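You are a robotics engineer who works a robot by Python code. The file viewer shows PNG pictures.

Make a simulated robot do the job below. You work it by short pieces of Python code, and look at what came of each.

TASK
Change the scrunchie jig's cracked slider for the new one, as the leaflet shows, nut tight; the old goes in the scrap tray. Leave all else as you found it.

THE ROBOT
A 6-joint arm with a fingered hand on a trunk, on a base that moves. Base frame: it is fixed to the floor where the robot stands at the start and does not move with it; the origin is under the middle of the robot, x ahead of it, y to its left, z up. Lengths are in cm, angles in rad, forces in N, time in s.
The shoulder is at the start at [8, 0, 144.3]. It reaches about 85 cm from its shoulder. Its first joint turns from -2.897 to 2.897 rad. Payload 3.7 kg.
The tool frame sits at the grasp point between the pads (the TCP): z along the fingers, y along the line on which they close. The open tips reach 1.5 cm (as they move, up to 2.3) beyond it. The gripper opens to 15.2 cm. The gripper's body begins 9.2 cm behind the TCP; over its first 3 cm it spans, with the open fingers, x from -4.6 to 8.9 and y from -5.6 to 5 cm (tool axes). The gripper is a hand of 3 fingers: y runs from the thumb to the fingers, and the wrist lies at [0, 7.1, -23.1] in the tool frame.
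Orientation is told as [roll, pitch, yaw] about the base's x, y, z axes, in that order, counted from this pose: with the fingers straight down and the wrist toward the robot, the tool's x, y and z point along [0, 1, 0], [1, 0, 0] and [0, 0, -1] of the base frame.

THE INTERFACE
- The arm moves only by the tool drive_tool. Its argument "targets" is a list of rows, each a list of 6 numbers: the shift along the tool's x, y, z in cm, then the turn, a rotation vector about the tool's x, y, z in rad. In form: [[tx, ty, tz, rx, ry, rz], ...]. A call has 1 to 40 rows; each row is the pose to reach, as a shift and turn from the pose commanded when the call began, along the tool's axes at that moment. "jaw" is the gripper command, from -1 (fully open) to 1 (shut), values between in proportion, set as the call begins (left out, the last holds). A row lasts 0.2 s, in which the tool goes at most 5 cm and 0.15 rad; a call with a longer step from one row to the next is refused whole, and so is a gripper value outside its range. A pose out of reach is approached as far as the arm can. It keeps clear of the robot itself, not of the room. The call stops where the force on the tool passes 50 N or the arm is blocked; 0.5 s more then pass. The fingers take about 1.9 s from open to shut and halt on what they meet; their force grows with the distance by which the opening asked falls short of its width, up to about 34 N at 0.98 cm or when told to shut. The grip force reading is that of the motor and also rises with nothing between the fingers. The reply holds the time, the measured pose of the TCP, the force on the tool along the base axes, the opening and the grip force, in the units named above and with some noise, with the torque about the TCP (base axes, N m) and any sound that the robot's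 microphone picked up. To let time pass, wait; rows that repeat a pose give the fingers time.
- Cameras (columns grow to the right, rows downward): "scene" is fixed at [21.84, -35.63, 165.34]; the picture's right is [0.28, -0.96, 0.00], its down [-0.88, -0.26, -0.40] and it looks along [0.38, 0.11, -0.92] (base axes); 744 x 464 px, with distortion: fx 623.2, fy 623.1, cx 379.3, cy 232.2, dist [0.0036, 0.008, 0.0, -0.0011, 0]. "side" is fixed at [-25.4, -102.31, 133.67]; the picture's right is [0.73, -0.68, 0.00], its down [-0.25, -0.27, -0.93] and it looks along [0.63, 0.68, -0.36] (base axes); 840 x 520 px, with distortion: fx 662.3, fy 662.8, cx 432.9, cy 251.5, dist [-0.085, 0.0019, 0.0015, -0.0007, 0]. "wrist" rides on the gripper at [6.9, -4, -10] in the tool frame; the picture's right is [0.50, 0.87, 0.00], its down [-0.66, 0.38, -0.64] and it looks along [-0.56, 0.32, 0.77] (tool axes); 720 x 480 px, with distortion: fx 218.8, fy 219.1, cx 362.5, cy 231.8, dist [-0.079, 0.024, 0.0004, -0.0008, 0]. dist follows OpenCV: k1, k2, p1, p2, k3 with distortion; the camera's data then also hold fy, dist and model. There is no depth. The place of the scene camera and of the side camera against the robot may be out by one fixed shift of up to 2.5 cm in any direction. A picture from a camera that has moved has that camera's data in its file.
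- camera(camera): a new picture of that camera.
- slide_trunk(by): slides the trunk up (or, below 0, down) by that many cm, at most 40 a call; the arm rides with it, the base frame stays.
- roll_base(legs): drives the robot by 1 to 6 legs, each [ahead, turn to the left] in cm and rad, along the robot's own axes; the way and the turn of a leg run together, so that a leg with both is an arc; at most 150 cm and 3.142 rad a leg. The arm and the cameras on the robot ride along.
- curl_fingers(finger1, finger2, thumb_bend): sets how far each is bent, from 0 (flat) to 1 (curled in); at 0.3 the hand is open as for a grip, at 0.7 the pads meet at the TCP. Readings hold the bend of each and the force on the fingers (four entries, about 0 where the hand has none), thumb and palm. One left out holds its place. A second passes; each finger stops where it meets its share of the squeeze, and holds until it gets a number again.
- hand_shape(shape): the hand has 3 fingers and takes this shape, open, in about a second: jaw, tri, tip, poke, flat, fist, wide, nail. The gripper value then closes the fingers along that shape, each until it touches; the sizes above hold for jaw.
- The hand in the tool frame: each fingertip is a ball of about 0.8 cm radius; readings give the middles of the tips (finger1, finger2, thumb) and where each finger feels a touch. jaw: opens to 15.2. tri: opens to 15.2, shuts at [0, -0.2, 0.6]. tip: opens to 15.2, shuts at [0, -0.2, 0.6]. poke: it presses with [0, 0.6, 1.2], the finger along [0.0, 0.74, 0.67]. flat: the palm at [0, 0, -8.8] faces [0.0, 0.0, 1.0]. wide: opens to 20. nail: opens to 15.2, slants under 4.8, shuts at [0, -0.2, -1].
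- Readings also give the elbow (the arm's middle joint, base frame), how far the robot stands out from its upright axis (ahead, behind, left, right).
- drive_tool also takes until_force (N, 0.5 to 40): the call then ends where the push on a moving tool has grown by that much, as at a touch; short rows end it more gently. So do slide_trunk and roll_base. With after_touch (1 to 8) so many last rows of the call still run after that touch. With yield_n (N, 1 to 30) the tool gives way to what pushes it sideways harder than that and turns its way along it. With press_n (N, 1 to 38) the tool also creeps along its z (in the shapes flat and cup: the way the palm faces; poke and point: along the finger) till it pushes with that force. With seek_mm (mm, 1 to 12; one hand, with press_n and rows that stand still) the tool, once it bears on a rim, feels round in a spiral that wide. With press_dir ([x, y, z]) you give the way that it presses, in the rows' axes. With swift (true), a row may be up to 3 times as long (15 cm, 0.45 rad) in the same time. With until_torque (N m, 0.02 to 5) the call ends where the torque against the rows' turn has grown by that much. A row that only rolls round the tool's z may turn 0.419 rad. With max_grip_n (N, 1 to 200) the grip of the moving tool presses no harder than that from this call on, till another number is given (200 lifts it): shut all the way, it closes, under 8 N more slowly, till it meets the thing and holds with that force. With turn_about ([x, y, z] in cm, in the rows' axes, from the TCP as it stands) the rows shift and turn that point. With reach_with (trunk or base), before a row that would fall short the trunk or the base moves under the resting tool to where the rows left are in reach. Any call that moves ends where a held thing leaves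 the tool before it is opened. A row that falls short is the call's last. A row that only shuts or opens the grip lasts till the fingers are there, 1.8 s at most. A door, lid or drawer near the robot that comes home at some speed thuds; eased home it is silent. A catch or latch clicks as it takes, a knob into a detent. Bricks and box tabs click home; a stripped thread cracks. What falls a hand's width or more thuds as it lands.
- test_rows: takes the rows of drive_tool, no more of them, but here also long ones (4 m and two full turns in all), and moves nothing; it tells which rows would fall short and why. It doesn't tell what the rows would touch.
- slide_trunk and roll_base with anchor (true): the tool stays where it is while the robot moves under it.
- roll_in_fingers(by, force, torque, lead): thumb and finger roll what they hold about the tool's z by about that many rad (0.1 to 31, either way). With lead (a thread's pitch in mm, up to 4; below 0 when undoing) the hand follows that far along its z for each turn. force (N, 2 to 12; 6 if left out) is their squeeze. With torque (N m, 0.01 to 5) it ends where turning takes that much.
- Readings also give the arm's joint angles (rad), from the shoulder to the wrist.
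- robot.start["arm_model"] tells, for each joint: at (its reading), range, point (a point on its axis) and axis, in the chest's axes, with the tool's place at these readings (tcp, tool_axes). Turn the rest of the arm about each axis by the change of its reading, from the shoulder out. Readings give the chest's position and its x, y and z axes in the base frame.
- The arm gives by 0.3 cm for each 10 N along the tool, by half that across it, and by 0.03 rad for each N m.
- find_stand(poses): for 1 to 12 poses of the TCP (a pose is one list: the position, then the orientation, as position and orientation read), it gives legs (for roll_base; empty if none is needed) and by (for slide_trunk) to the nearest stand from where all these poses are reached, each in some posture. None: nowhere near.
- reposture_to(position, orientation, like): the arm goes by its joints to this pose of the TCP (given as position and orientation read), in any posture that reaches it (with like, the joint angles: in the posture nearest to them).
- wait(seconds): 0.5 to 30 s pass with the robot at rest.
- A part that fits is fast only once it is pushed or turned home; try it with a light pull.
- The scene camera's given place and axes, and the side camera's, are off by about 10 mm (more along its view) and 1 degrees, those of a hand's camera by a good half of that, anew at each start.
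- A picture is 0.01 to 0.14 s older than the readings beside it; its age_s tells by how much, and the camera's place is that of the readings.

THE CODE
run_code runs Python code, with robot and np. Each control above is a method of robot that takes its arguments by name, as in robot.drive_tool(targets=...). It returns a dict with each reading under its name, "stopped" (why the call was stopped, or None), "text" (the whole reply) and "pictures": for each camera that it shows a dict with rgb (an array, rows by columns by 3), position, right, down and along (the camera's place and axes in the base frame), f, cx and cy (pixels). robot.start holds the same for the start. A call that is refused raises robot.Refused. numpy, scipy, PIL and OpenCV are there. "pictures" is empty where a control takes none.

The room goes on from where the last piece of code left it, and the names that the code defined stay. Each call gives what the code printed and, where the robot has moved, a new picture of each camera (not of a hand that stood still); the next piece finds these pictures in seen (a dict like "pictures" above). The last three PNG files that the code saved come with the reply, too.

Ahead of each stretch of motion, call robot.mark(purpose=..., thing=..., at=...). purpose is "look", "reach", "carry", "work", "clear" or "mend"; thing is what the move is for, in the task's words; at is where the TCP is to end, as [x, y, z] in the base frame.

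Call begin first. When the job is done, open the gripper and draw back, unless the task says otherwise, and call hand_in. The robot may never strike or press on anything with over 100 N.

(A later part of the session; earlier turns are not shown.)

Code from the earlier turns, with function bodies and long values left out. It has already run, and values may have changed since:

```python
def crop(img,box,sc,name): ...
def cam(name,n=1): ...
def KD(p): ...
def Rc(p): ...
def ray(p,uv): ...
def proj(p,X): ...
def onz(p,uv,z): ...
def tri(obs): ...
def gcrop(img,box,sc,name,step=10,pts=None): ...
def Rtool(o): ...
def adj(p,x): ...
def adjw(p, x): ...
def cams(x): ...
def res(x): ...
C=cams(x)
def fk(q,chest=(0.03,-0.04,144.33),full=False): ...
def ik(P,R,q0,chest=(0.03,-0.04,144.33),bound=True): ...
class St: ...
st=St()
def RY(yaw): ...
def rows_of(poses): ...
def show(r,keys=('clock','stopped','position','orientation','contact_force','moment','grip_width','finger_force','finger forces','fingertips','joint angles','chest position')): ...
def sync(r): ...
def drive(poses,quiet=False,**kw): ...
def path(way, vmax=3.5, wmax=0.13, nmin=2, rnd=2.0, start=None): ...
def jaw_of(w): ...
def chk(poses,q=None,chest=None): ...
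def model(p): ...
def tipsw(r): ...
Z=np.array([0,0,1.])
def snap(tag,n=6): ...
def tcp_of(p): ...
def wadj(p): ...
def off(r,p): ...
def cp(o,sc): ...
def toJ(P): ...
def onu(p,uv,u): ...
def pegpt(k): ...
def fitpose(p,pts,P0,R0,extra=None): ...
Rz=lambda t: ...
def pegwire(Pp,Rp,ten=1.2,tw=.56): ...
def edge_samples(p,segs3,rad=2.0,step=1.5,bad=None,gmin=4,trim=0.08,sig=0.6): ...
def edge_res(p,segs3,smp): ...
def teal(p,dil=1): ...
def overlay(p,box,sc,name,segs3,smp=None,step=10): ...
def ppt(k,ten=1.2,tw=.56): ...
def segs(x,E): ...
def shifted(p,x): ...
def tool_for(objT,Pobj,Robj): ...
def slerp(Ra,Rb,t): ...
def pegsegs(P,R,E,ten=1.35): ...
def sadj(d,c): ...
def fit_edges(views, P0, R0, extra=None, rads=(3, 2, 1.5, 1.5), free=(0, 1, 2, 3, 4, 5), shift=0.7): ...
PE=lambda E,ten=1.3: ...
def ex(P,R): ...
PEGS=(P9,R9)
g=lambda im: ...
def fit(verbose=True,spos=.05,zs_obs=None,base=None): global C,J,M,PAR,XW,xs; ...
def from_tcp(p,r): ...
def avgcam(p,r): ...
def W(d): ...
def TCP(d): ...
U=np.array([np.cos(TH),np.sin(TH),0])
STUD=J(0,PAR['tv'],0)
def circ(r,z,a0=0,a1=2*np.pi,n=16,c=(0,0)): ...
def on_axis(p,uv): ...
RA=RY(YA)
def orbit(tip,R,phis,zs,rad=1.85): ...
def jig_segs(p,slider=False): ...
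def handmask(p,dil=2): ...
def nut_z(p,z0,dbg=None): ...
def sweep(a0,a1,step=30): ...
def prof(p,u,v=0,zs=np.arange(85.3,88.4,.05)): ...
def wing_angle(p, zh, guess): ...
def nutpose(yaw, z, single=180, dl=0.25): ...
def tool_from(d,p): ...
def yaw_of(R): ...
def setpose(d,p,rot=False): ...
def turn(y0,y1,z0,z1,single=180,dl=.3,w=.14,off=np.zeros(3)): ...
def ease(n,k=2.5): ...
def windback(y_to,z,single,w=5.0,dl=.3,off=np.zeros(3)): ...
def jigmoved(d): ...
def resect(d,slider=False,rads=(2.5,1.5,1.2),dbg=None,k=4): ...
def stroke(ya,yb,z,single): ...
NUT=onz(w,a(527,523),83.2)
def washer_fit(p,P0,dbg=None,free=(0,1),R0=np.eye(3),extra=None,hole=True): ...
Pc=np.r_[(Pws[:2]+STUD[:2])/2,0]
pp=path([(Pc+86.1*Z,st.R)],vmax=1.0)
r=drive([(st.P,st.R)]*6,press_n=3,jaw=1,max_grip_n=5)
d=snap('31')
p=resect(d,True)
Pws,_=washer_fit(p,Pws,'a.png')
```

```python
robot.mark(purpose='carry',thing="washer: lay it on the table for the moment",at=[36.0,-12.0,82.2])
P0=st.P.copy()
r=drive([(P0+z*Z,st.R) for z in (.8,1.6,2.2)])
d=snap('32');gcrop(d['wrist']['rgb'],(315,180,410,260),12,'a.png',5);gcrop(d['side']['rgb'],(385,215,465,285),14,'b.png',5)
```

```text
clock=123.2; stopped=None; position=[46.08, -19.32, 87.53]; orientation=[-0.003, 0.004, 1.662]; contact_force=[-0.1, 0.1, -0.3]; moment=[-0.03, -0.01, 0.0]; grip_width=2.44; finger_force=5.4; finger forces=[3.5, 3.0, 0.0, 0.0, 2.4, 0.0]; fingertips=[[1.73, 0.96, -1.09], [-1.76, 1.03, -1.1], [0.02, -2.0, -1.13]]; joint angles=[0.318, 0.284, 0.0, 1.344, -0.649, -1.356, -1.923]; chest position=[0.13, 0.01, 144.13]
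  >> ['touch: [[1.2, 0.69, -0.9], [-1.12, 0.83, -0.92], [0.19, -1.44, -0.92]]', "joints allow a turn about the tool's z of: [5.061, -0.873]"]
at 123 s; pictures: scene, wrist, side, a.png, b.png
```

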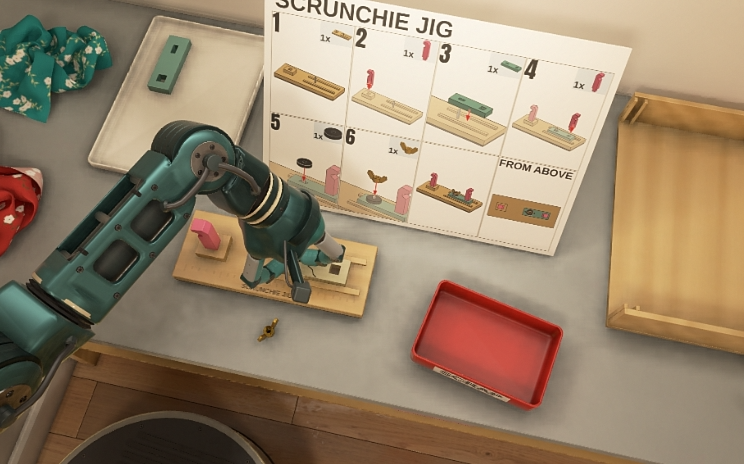

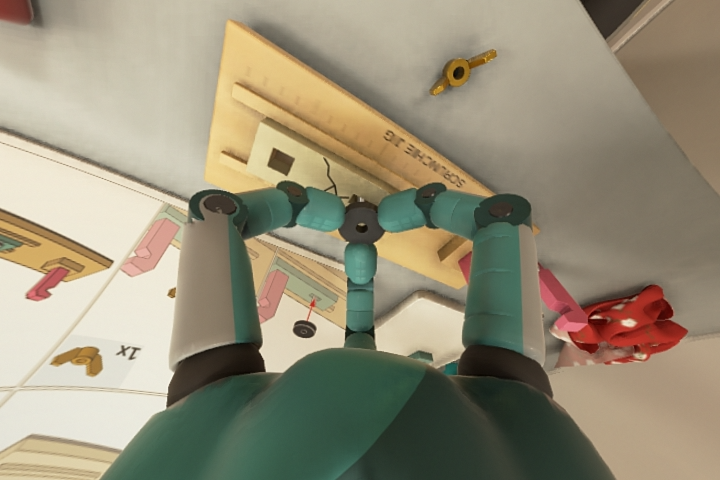

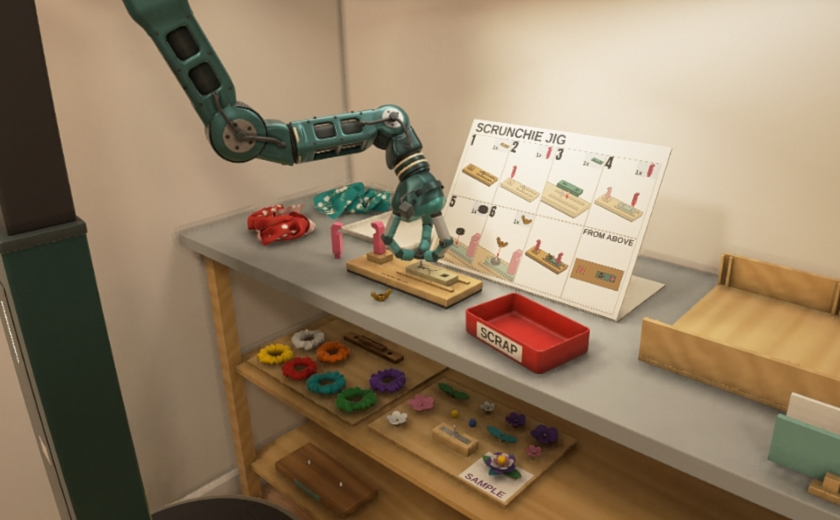

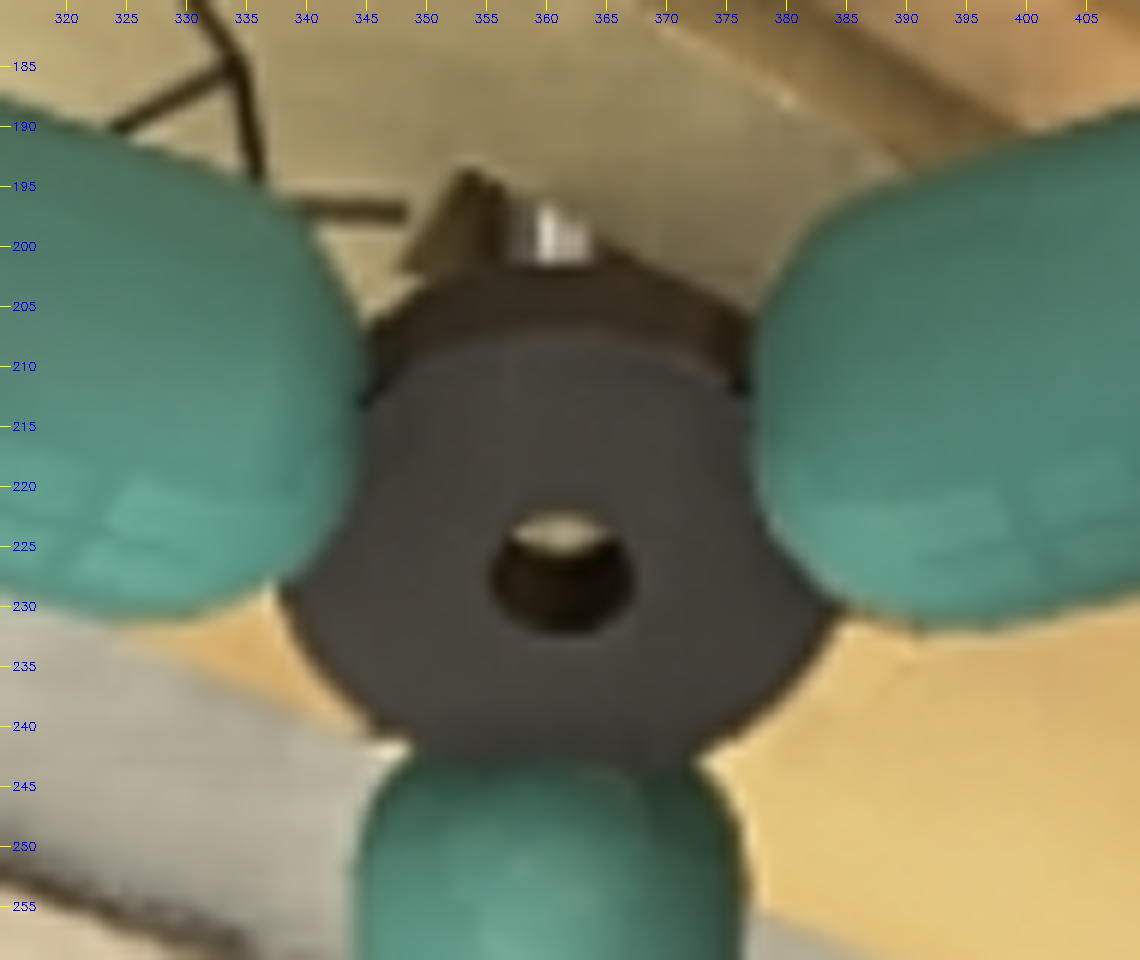

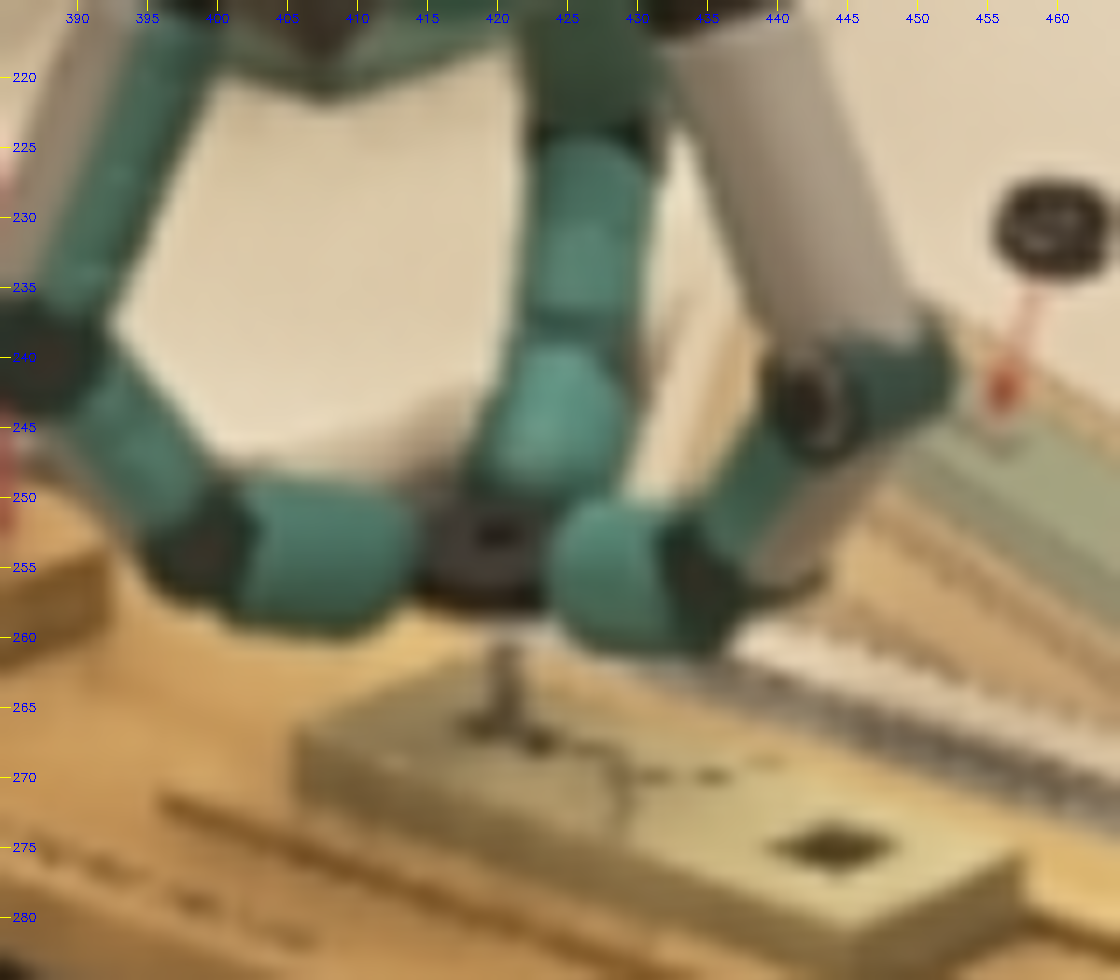

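```python
WSP=np.array([35.6,-4.8,0]);yw2=np.radians(125)
robot.mark(purpose='carry',thing="washer: lay it on the table for the moment",at=[35.6,-4.8,82.1])
pp=path([((38.5,-18,88),slerp(st.R,RY(yw2),.7)),((35.6,-10,86.5),RY(yw2)),(WSP+84.5*Z,RY(yw2)),(WSP+82.75*Z,RY(yw2))],vmax=2.6,rnd=2)
def hand_pts(P,R,r_tip=2.0,nail=False):
    pr=[(r_tip,-1.1),(r_tip+1.9,-1.2),(r_tip+3.9,-3.7),(3.7,-10.5)] if nail else [(r_tip,.6),(r_tip+1.2,-.9),(max(r_tip*.7+3.4,4),-4),(3.7,-10.5)]
    out=[]
    for a_ in np.radians([30,150,270]):
        e=np.array([np.cos(a_),np.sin(a_),0])
        for (r0,z0),(r1,z1) in zip(pr[:-1],pr[1:]):
            for t in np.linspace(0,1,6): out.append((r0+(r1-r0)*t)*e+[0,0,z0+(z1-z0)*t])
    out+=[np.array([6.93,-4,-10.7])*[k,k,1]+[0,0,dz] for k in(.5,.7,.9,1.05,1.15) for dz in(-.5,.3)]
    return np.array(out)@R.T+P
def clear(pp,obst,**kw):
    res={}
    for n,(c,zt) in obst.items():
        m=99
        for P,R in pp:
            Q=hand_pts(P,R,**kw);dd=np.sqrt(np.maximum(np.linalg.norm(Q[:,:2]-np.array(c)[:2],axis=1)-1.3,0)**2+np.maximum(Q[:,2]-zt,0)**2)-1.2;m=min(m,dd.min())
        res[n]=round(float(m),1)
    m=99
    for P,R in pp:
        Q=hand_pts(P,R,**kw);Q=Q[Q[:,1]<-8]
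        if len(Q): m=min(m,((55.0-.088*(Q[:,1]+12)+(Q[:,2]-82.2)*.577-Q[:,0])*.866-1.2).min())
    res['leaflet']=round(float(m),1);return res
OBST={'fixed peg':(J(0,PAR['kv'],0),91.9),'standing peg':(PEGS[0],89.9),'nut':(NUT,84.0)}
print(clear(pp,OBST,nail=True),onz(C['sc'],(263,198),82.4),onz(C['sc'],(553,255.5),82.4))
t=robot.test_rows(targets=rows_of(pp))['text'];print(t,len(pp)); assert 'every row' in t and min(clear(pp,OBST,nail=True).values())>1
r=drive(pp); assert not r['stopped']
P0=st.P.copy()
r=drive([(P0-z*Z,st.R) for z in np.r_[.2,np.arange(.35,1.1,.12)]],until_force=3)
d=snap('33');gcrop(d['wrist']['rgb'],(315,180,410,260),12,'a.png',5)
```

```text
{'fixed peg': 2.5, 'standing peg': 2.7, 'nut': 3.6, 'leaflet': 8.0} [ 54.671 -11.374  82.4  ] [ 58.637 -52.979  82.4  ]
every row is in reach
fingertips at the last pose, as now bent (base frame): [[33.7, -4.9, 83.7], [36.5, -3.0, 83.7], [36.8, -6.4, 83.7]] 12
clock=126.1; stopped=None; position=[35.64, -4.9, 82.63]; orientation=[-0.001, 0.0, 2.18]; contact_force=[0.2, 0.3, 0.1]; moment=[0.04, 0.0, -0.03]; grip_width=2.38; finger_force=5.3; finger forces=[3.9, 3.1, 0.0, 0.0, 2.5, 0.0]; fingertips=[[1.68, 1.02, -0.97], [-1.63, 0.93, -0.98], [0.02, -2.0, -1.13]]; joint angles=[-0.044, -0.175, 0.0, 1.714, -0.623, -1.192, -2.002]; chest position=[0.11, 0.03, 144.14]
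  >> ['touch: [[1.16, 0.72, -0.84], [-1.12, 0.87, -0.91], [0.17, -1.47, -0.94]]', "joints allow a turn about the tool's z of: [1.396, -0.698]"]
clock=128.4; stopped=stopped in row 8: the force on the tool changed by as much as was asked; the commanded pose now lies on the row's line, as far along as the tool got; position=[35.67, -4.78, 81.85]; orientation=[-0.001, 0.0, 2.18]; contact_force=[0.0, 0.2, 0.6]; moment=[-0.02, 0.01, -0.01]; grip_width=2.41; finger_force=4.8; finger forces=[4.3, 3.9, 0.1, 0.0, 3.2, 0.1]; fingertips=[[1.72, 1.03, -1.11], [-1.72, 1.01, -1.09], [0.02, -2.0, -1.13]]; joint angles=[-0.044, -0.169, 0.0, 1.674, -0.632, -1.164, -1.981]; chest position=[0.11, 0.03, 144.13]
  >> ['touch: [[1.18, 0.7, -0.87], [-1.11, 0.73, -0.91], [0.13, -1.35, -0.81]]', "joints allow a turn about the tool's z of: [1.396, -0.698]", "stopped in row 8: the force on the tool changed by as much as was asked; the commanded pose now lies on the row's line, as far along as the tool got"]
at 128 s; pictures: scene, wrist, side, a.png
```

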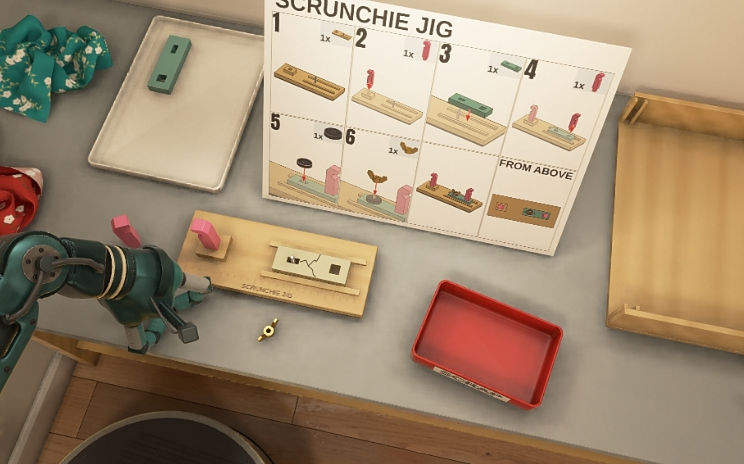

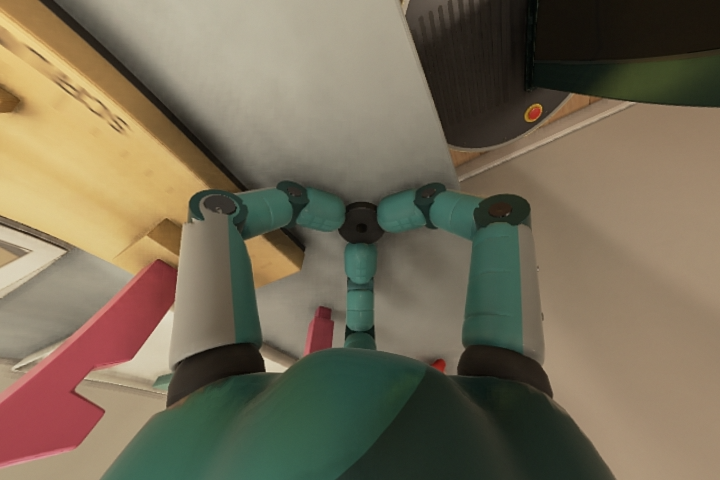

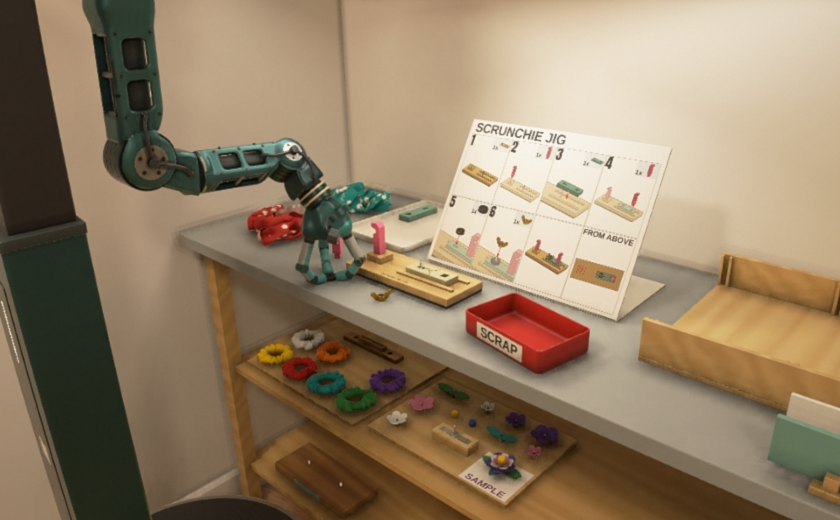

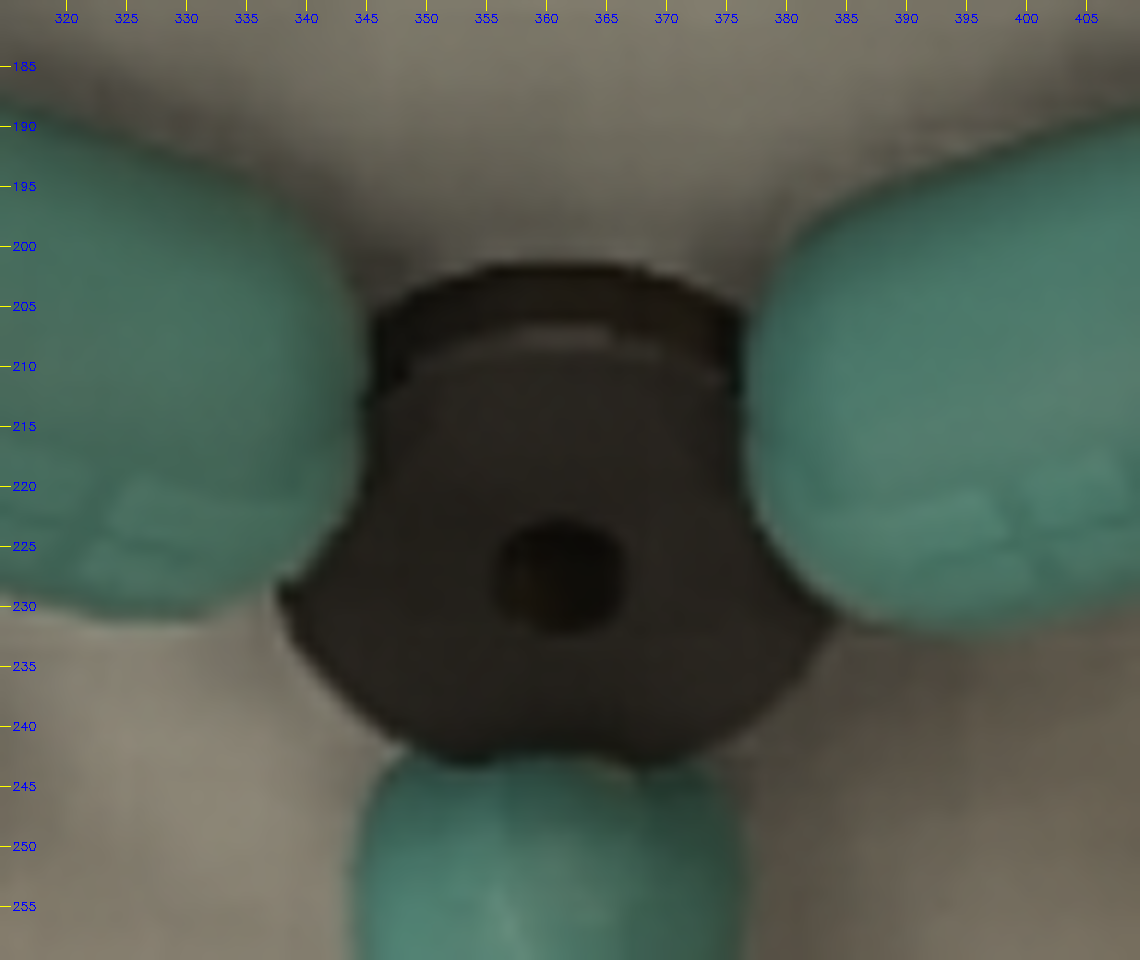

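```python
WSH=st.P.copy()
robot.mark(purpose='clear',thing="washer",at=(st.P+4*Z).round(2).tolist())
r=drive([(st.P+.05*Z,st.R)]*2,jaw=jaw_of(3.9))
d=snap('34');w=W(d);WSH,_=washer_fit(w,np.r_[st.P[:2],82.65],'a.png');print(WSH)
SC=J(0,PAR['sv'],0)
Ps=SC-.75*U
robot.mark(purpose='reach',thing="cracked slider",at=(Ps+86.1*Z).round(2).tolist())
pp=path([(st.P+[0,-.5,4],st.R),((37.5,-17,89),slerp(st.R,RA,.6)),(Ps+89.5*Z,RA)],vmax=3,rnd=2)
print(clear(pp,OBST,nail=True,r_tip=2.8))
t=robot.test_rows(targets=rows_of(pp))['text'];print(t,len(pp)); assert 'every row' in t and min(clear(pp,OBST,nail=True,r_tip=2.8).values())>1
r=drive(pp)
r=robot.hand_shape(shape='tip');show(r);st.r=r
d=snap('35');p=resect(d,True,dbg='b.png');setpose(d,p)
gcrop(d['wrist']['rgb'],(280,140,460,240),8,'c.png',10)
```

```text
clock=129.8; stopped=None; position=[35.65, -4.76, 81.9]; orientation=[-0.001, 0.0, 2.18]; contact_force=[0.3, 0.1, 3.1]; moment=[0.0, -0.01, 0.03]; grip_width=3.93; finger_force=0.0; finger forces=[1.4, 0.8, 0.0, 0.1, 0.6, 0.0]; fingertips=[[2.48, 1.4, -1.02], [-2.39, 1.39, -1.0], [0.02, -2.81, -1.01]]; joint angles=[-0.044, -0.169, 0.0, 1.676, -0.632, -1.166, -1.983]; chest position=[-0.15, 0.02, 144.27]
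  >> ['touch: [[2.1, 1.2, -0.2], [-1.99, 1.3, -0.16], [-0.07, -2.78, -0.2]]', "joints allow a turn about the tool's z of: [1.396, -0.698]"]
n [99] med 0.36 sd [0.005 0.005] shift []
[35.628 -4.832 82.65 ]
{'fixed peg': 0.6, 'standing peg': 2.1, 'nut': 4.1, 'leaflet': 7.4}
every row is in reach
fingertips at the last pose, as now bent (base frame): [[43.8, -19.6, 90.4], [48.3, -21.7, 90.4], [44.3, -24.5, 90.4]] 12
Traceback (most recent call last):
  File "code55", line 11, in <module>
    t=robot.test_rows(targets=rows_of(pp))['text'];print(t,len(pp)); assert 'every row' in t and min(clear(pp,OBST,nail=True,r_tip=2.8).values())>1
                                                                            ^^^^^^^^^^^^^^^^^^^^^^^^^^^^^^^^^^^^^^^^^^^^^^^^^^^^^^^^^^^^^^^^^^^^^^^
AssertionError
at 130 s; pictures: scene, wrist, side, a.png
```

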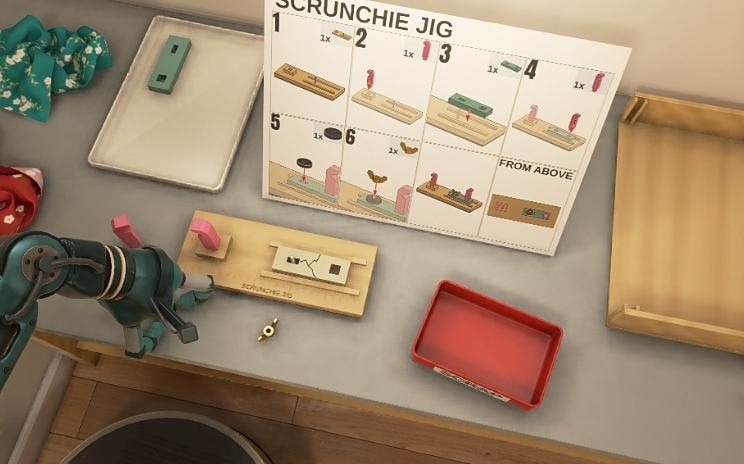

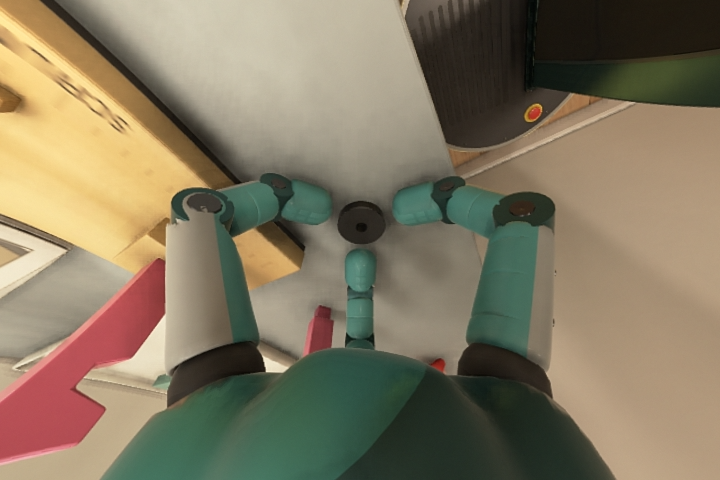

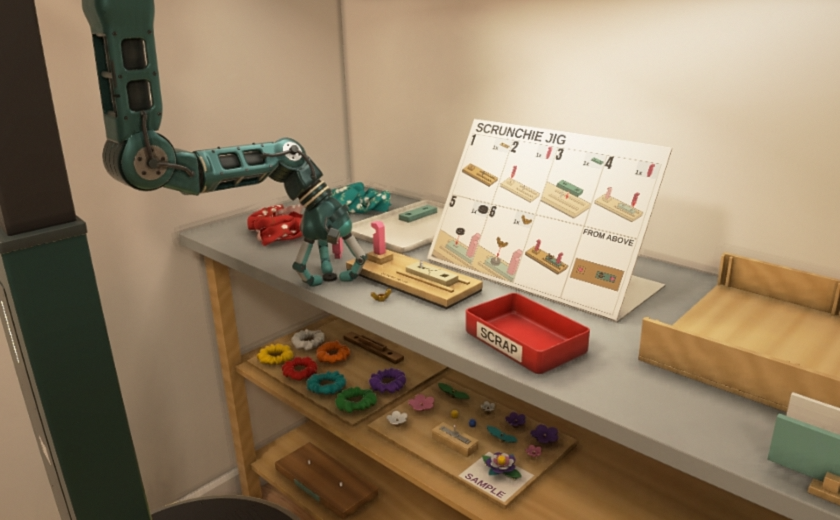

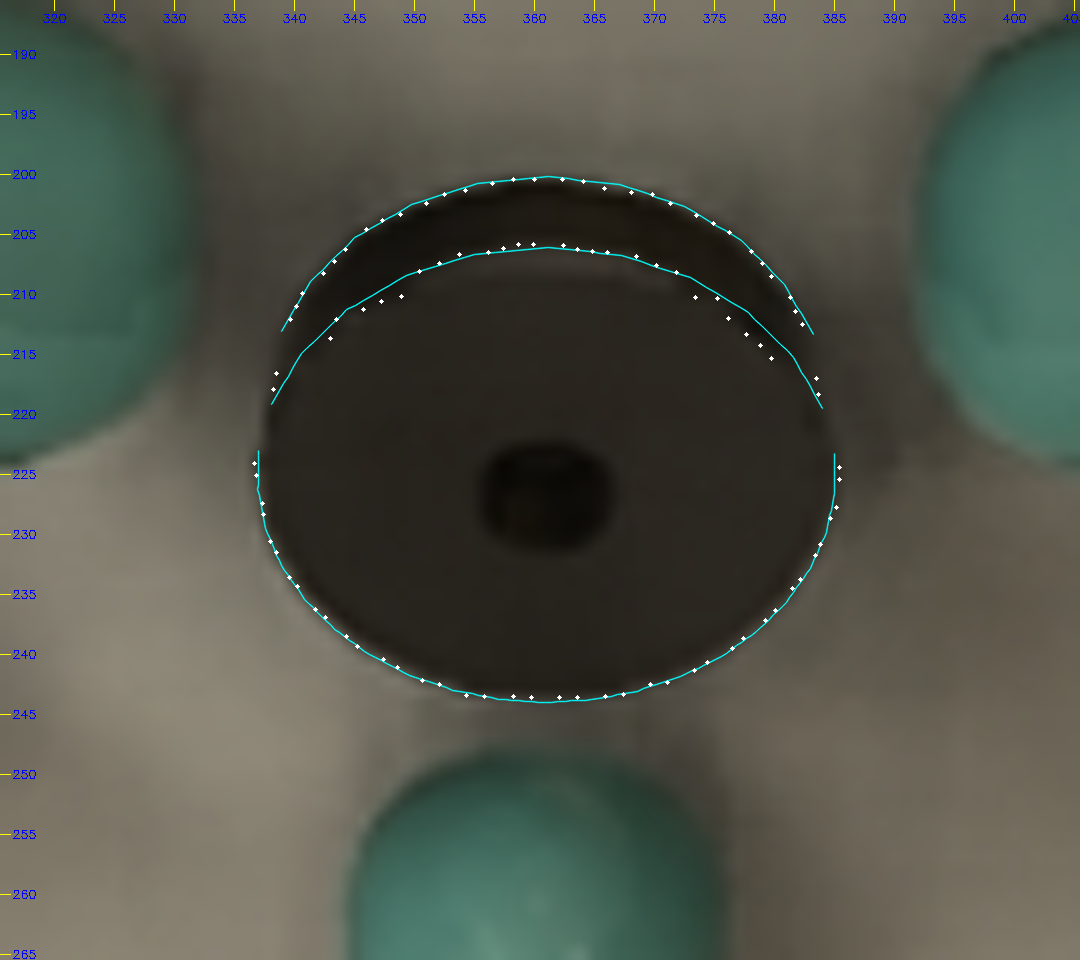

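```python
pp=path([(st.P+[0,-.5,4],st.R),((36.3,-17,89),slerp(st.R,RA,.25)),(Ps+89.5*Z,RA)],vmax=3,rnd=2)
print(clear(pp,OBST,nail=True,r_tip=2.8))
t=robot.test_rows(targets=rows_of(pp))['text'];print(t,len(pp)); assert 'every row' in t and min(clear(pp,OBST,nail=True,r_tip=2.8).values())>1
r=drive(pp)
r=robot.hand_shape(shape='tip');show(r);st.r=r
d=snap('35');p=resect(d,True,dbg='b.png');setpose(d,p)
gcrop(d['wrist']['rgb'],(280,140,460,240),8,'c.png',10)
```

```text
{'fixed peg': 2.5, 'standing peg': 2.1, 'nut': 4.0, 'leaflet': 7.4}
every row is in reach
fingertips at the last pose, as now bent (base frame): [[43.8, -19.6, 90.4], [48.3, -21.7, 90.4], [44.3, -24.5, 90.4]] 14
clock=132.9; stopped=None; position=[45.57, -21.96, 89.41]; orientation=[0.003, -0.005, 1.139]; contact_force=[0.5, -0.6, 0.0]; moment=[0.03, -0.01, 0.01]; grip_width=3.9; finger_force=0.1; finger forces=[0.0, 0.0, 0.0, 0.1, 0.1, 0.0]; fingertips=[[2.42, 1.42, -0.96], [-2.39, 1.39, -1.0], [0.02, -2.81, -1.01]]; joint angles=[0.368, 0.419, 0.0, 1.208, -0.696, -1.656, -1.56]; chest position=[0.03, -0.13, 144.28]
  >> ["joints allow a turn about the tool's z of: [1.047, -1.222]"]
clock=133.8; stopped=None; position=[45.52, -21.93, 89.42]; orientation=[0.003, -0.005, 1.141]; contact_force=[0.3, -0.2, 0.1]; moment=[0.0, -0.02, 0.02]; grip_width=14.65; finger_force=0.1; finger forces=[0.0, 0.0, 0.0, 0.1, 0.1, 0.1]; fingertips=[[7.21, 4.24, 0.71], [-7.16, 4.14, 0.59], [-0.01, -8.27, 0.72]]; joint angles=[0.368, 0.417, 0.0, 1.211, -0.696, -1.655, -1.564]; chest position=[-0.01, -0.12, 144.28]
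resect [-0.014 -0.025 -0.02  -0.001 -0.001  0.   ] 381 0.36
pose [-0.811 -5.019 89.384] [ 0.002 -0.004  1.143] was [-0.75  -4.971 89.5  ] [0.    0.    1.139]
at 134 s; pictures: scene, wrist, side, b.png, c.png
```

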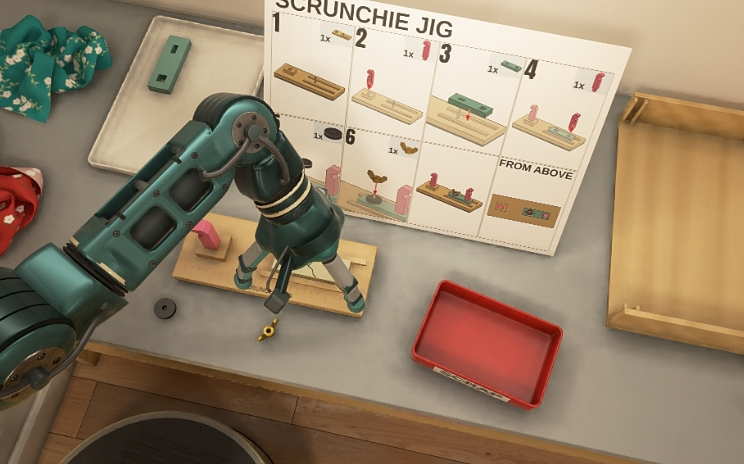

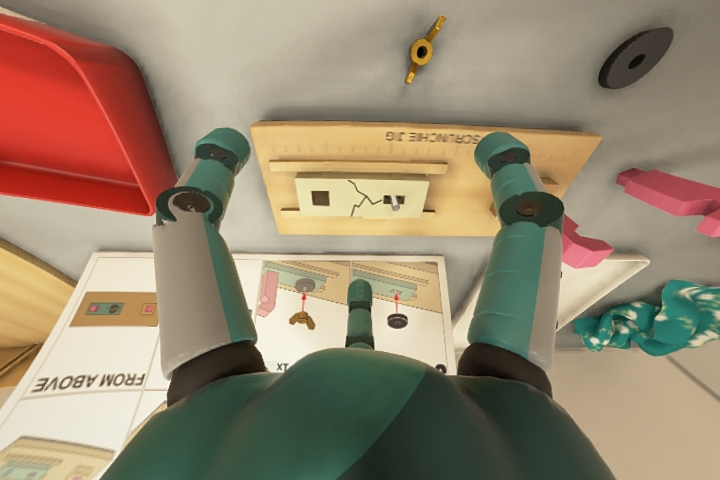

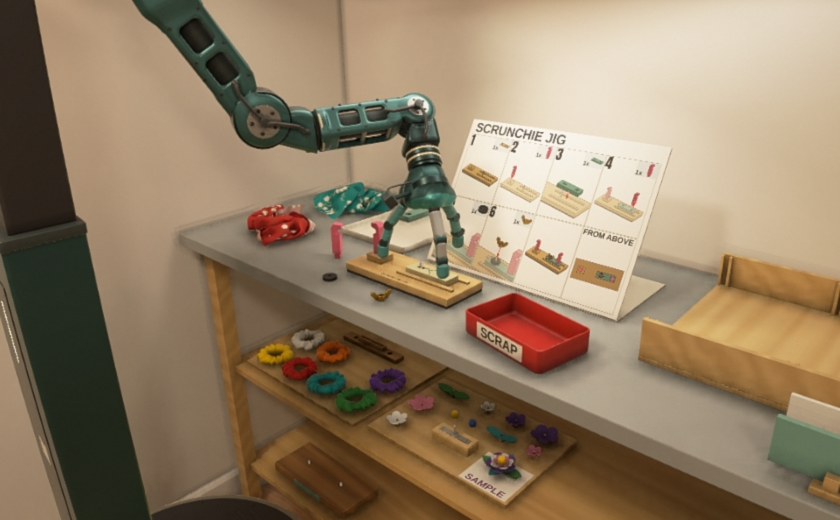

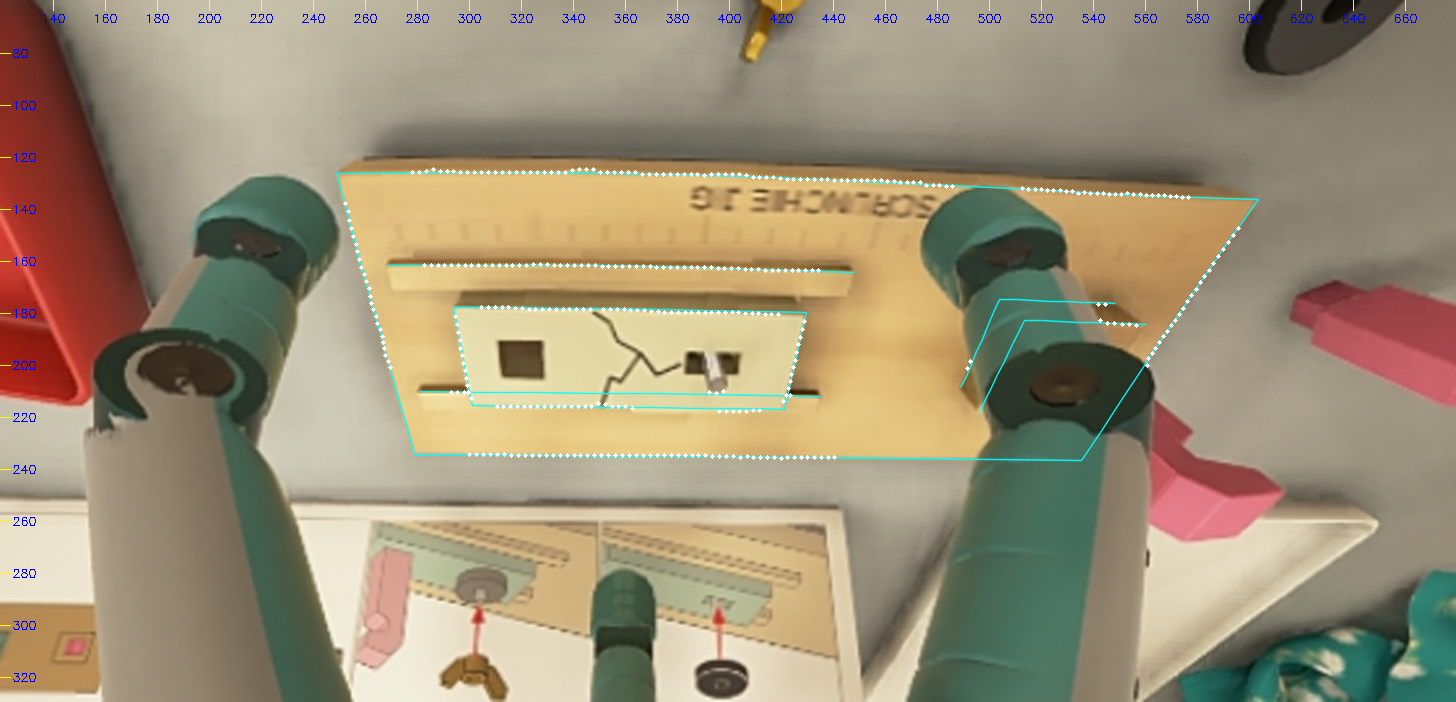

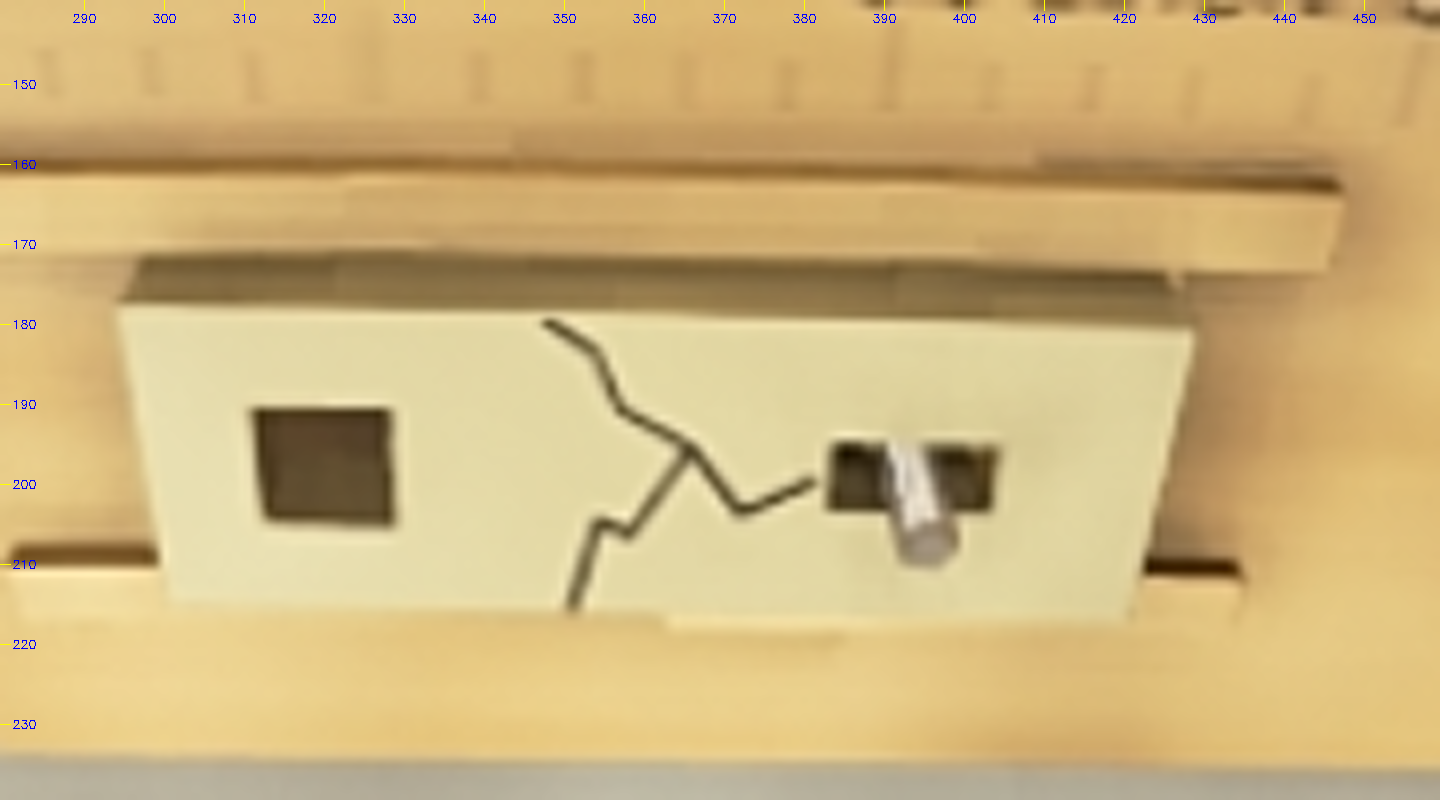

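```python
a=cp((280,140),8)
for n,uv in(('sock',(250,407)),('sock',(394,409)),('sock',(266,521)),('sock',(396,528)),('slot',(828,442)),('slot',(1000,446)),('slot',(825,510)),('slot',(994,514))): print(n,toJ(onz(p,a(*uv),PAR['zs'])))
print('stud top',on_axis(p,a(927,545)))
pp=path([(Ps+86.5*Z,RA)],vmax=.9)
r=drive(pp,jaw=jaw_of(5.6),until_force=5); assert not r['stopped']
r=drive([(Ps+z*Z,RA) for z in (86.35,86.22,86.1,86.0,85.9,85.8,85.7,85.6)],until_force=2.5)
d=snap('36');p=resect(d,True);setpose(d,p)
r=drive([(st.P,st.R)]*6,press_n=2,jaw=1,max_grip_n=6)
d=snap('37');p=resect(d,True);setpose(d,p)
gcrop(d['wrist']['rgb'],(260,160,470,290),7,'c.png',10);gcrop(d['side']['rgb'],(395,235,475,305),14,'b.png',5)
```

```text
sock [-0.642 -8.813 85.518]
sock [-0.632 -7.456 85.518]
sock [ 0.626 -8.817 85.518]
sock [ 0.696 -7.538 85.518]
slot [-0.332 -3.342 85.518]
slot [-0.32  -1.683 85.518]
slot [ 0.431 -3.313 85.518]
slot [ 0.448 -1.636 85.518]
stud top [ 0.015 -2.507 86.748]
clock=135.7; stopped=None; position=[45.59, -21.88, 86.54]; orientation=[0.003, -0.005, 1.143]; contact_force=[-1.1, 0.1, 0.7]; moment=[-0.01, 0.02, 0.01]; grip_width=5.88; finger_force=0.2; finger forces=[0.0, 0.0, 0.0, 0.0, 0.0, 0.1]; fingertips=[[3.26, 1.89, 0.55], [-3.23, 1.83, 0.62], [0.02, -3.88, 0.66]]; joint angles=[0.365, 0.433, 0.0, 1.073, -0.693, -1.564, -1.484]; chest position=[0.0, -0.12, 144.28]
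  >> ["joints allow a turn about the tool's z of: [1.222, -1.396]"]
clock=137.0; stopped=stopped in row 4: the force on the tool changed by as much as was asked; the commanded pose now lies on the row's line, as far along as the tool got; position=[45.63, -21.81, 86.19]; orientation=[0.003, -0.005, 1.141]; contact_force=[0.4, -0.3, 0.2]; moment=[-0.01, 0.01, -0.01]; grip_width=5.68; finger_force=0.1; finger forces=[0.3, 0.0, 0.0, 0.1, 0.1, 0.0]; fingertips=[[3.13, 1.9, 0.65], [-3.12, 1.83, 0.58], [0.05, -3.52, 0.67]]; joint angles=[0.365, 0.438, 0.0, 1.054, -0.693, -1.553, -1.475]; chest position=[-0.02, -0.12, 144.28]
  >> ['touch: [[2.98, 1.92, 1.55], -, -]', "joints allow a turn about the tool's z of: [1.047, -1.396]", "stopped in row 4: the force on the tool changed by as much as was asked; the commanded pose now lies on the row's line, as far along as the tool got"]
resect [-0.005 -0.036 -0.023 -0.    -0.     0.   ] 386 0.63
pose [-0.62  -4.91  86.217] [ 0.002 -0.005  1.143] was [-0.647 -4.867 86.19 ] [ 0.003 -0.005  1.141]
clock=139.1; stopped=None; position=[45.55, -21.91, 86.25]; orientation=[0.003, 0.001, 1.138]; contact_force=[-3.7, -0.5, 2.2]; moment=[-0.01, 0.01, -0.05]; grip_width=4.29; finger_force=6.5; finger forces=[1.9, 5.7, 0.0, 0.0, 7.5, 0.0]; fingertips=[[2.43, 1.47, 0.54], [-2.85, 1.73, 0.5], [-0.04, -2.58, 0.56]]; joint angles=[0.363, 0.436, 0.0, 1.052, -0.698, -1.557, -1.468]; chest position=[-0.11, 0.11, 144.23]
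  >> ['mean force: [-2.73, -1.71, 1.93]', 'touch: [[1.8, 1.67, 0.42], [-2.36, 1.35, 0.66], [-0.5, -2.34, 0.67]]', "joints allow a turn about the tool's z of: [1.047, -1.396]"]
resect [-0.022 -0.037 -0.028 -0.001  0.    -0.   ] 329 0.54
pose [-0.826 -4.937 86.213] [0.003 0.002 1.139] was [-0.736 -4.959 86.25 ] [0.003 0.001 1.138]
at 139 s; pictures: scene, wrist, side, c.png, b.png
```

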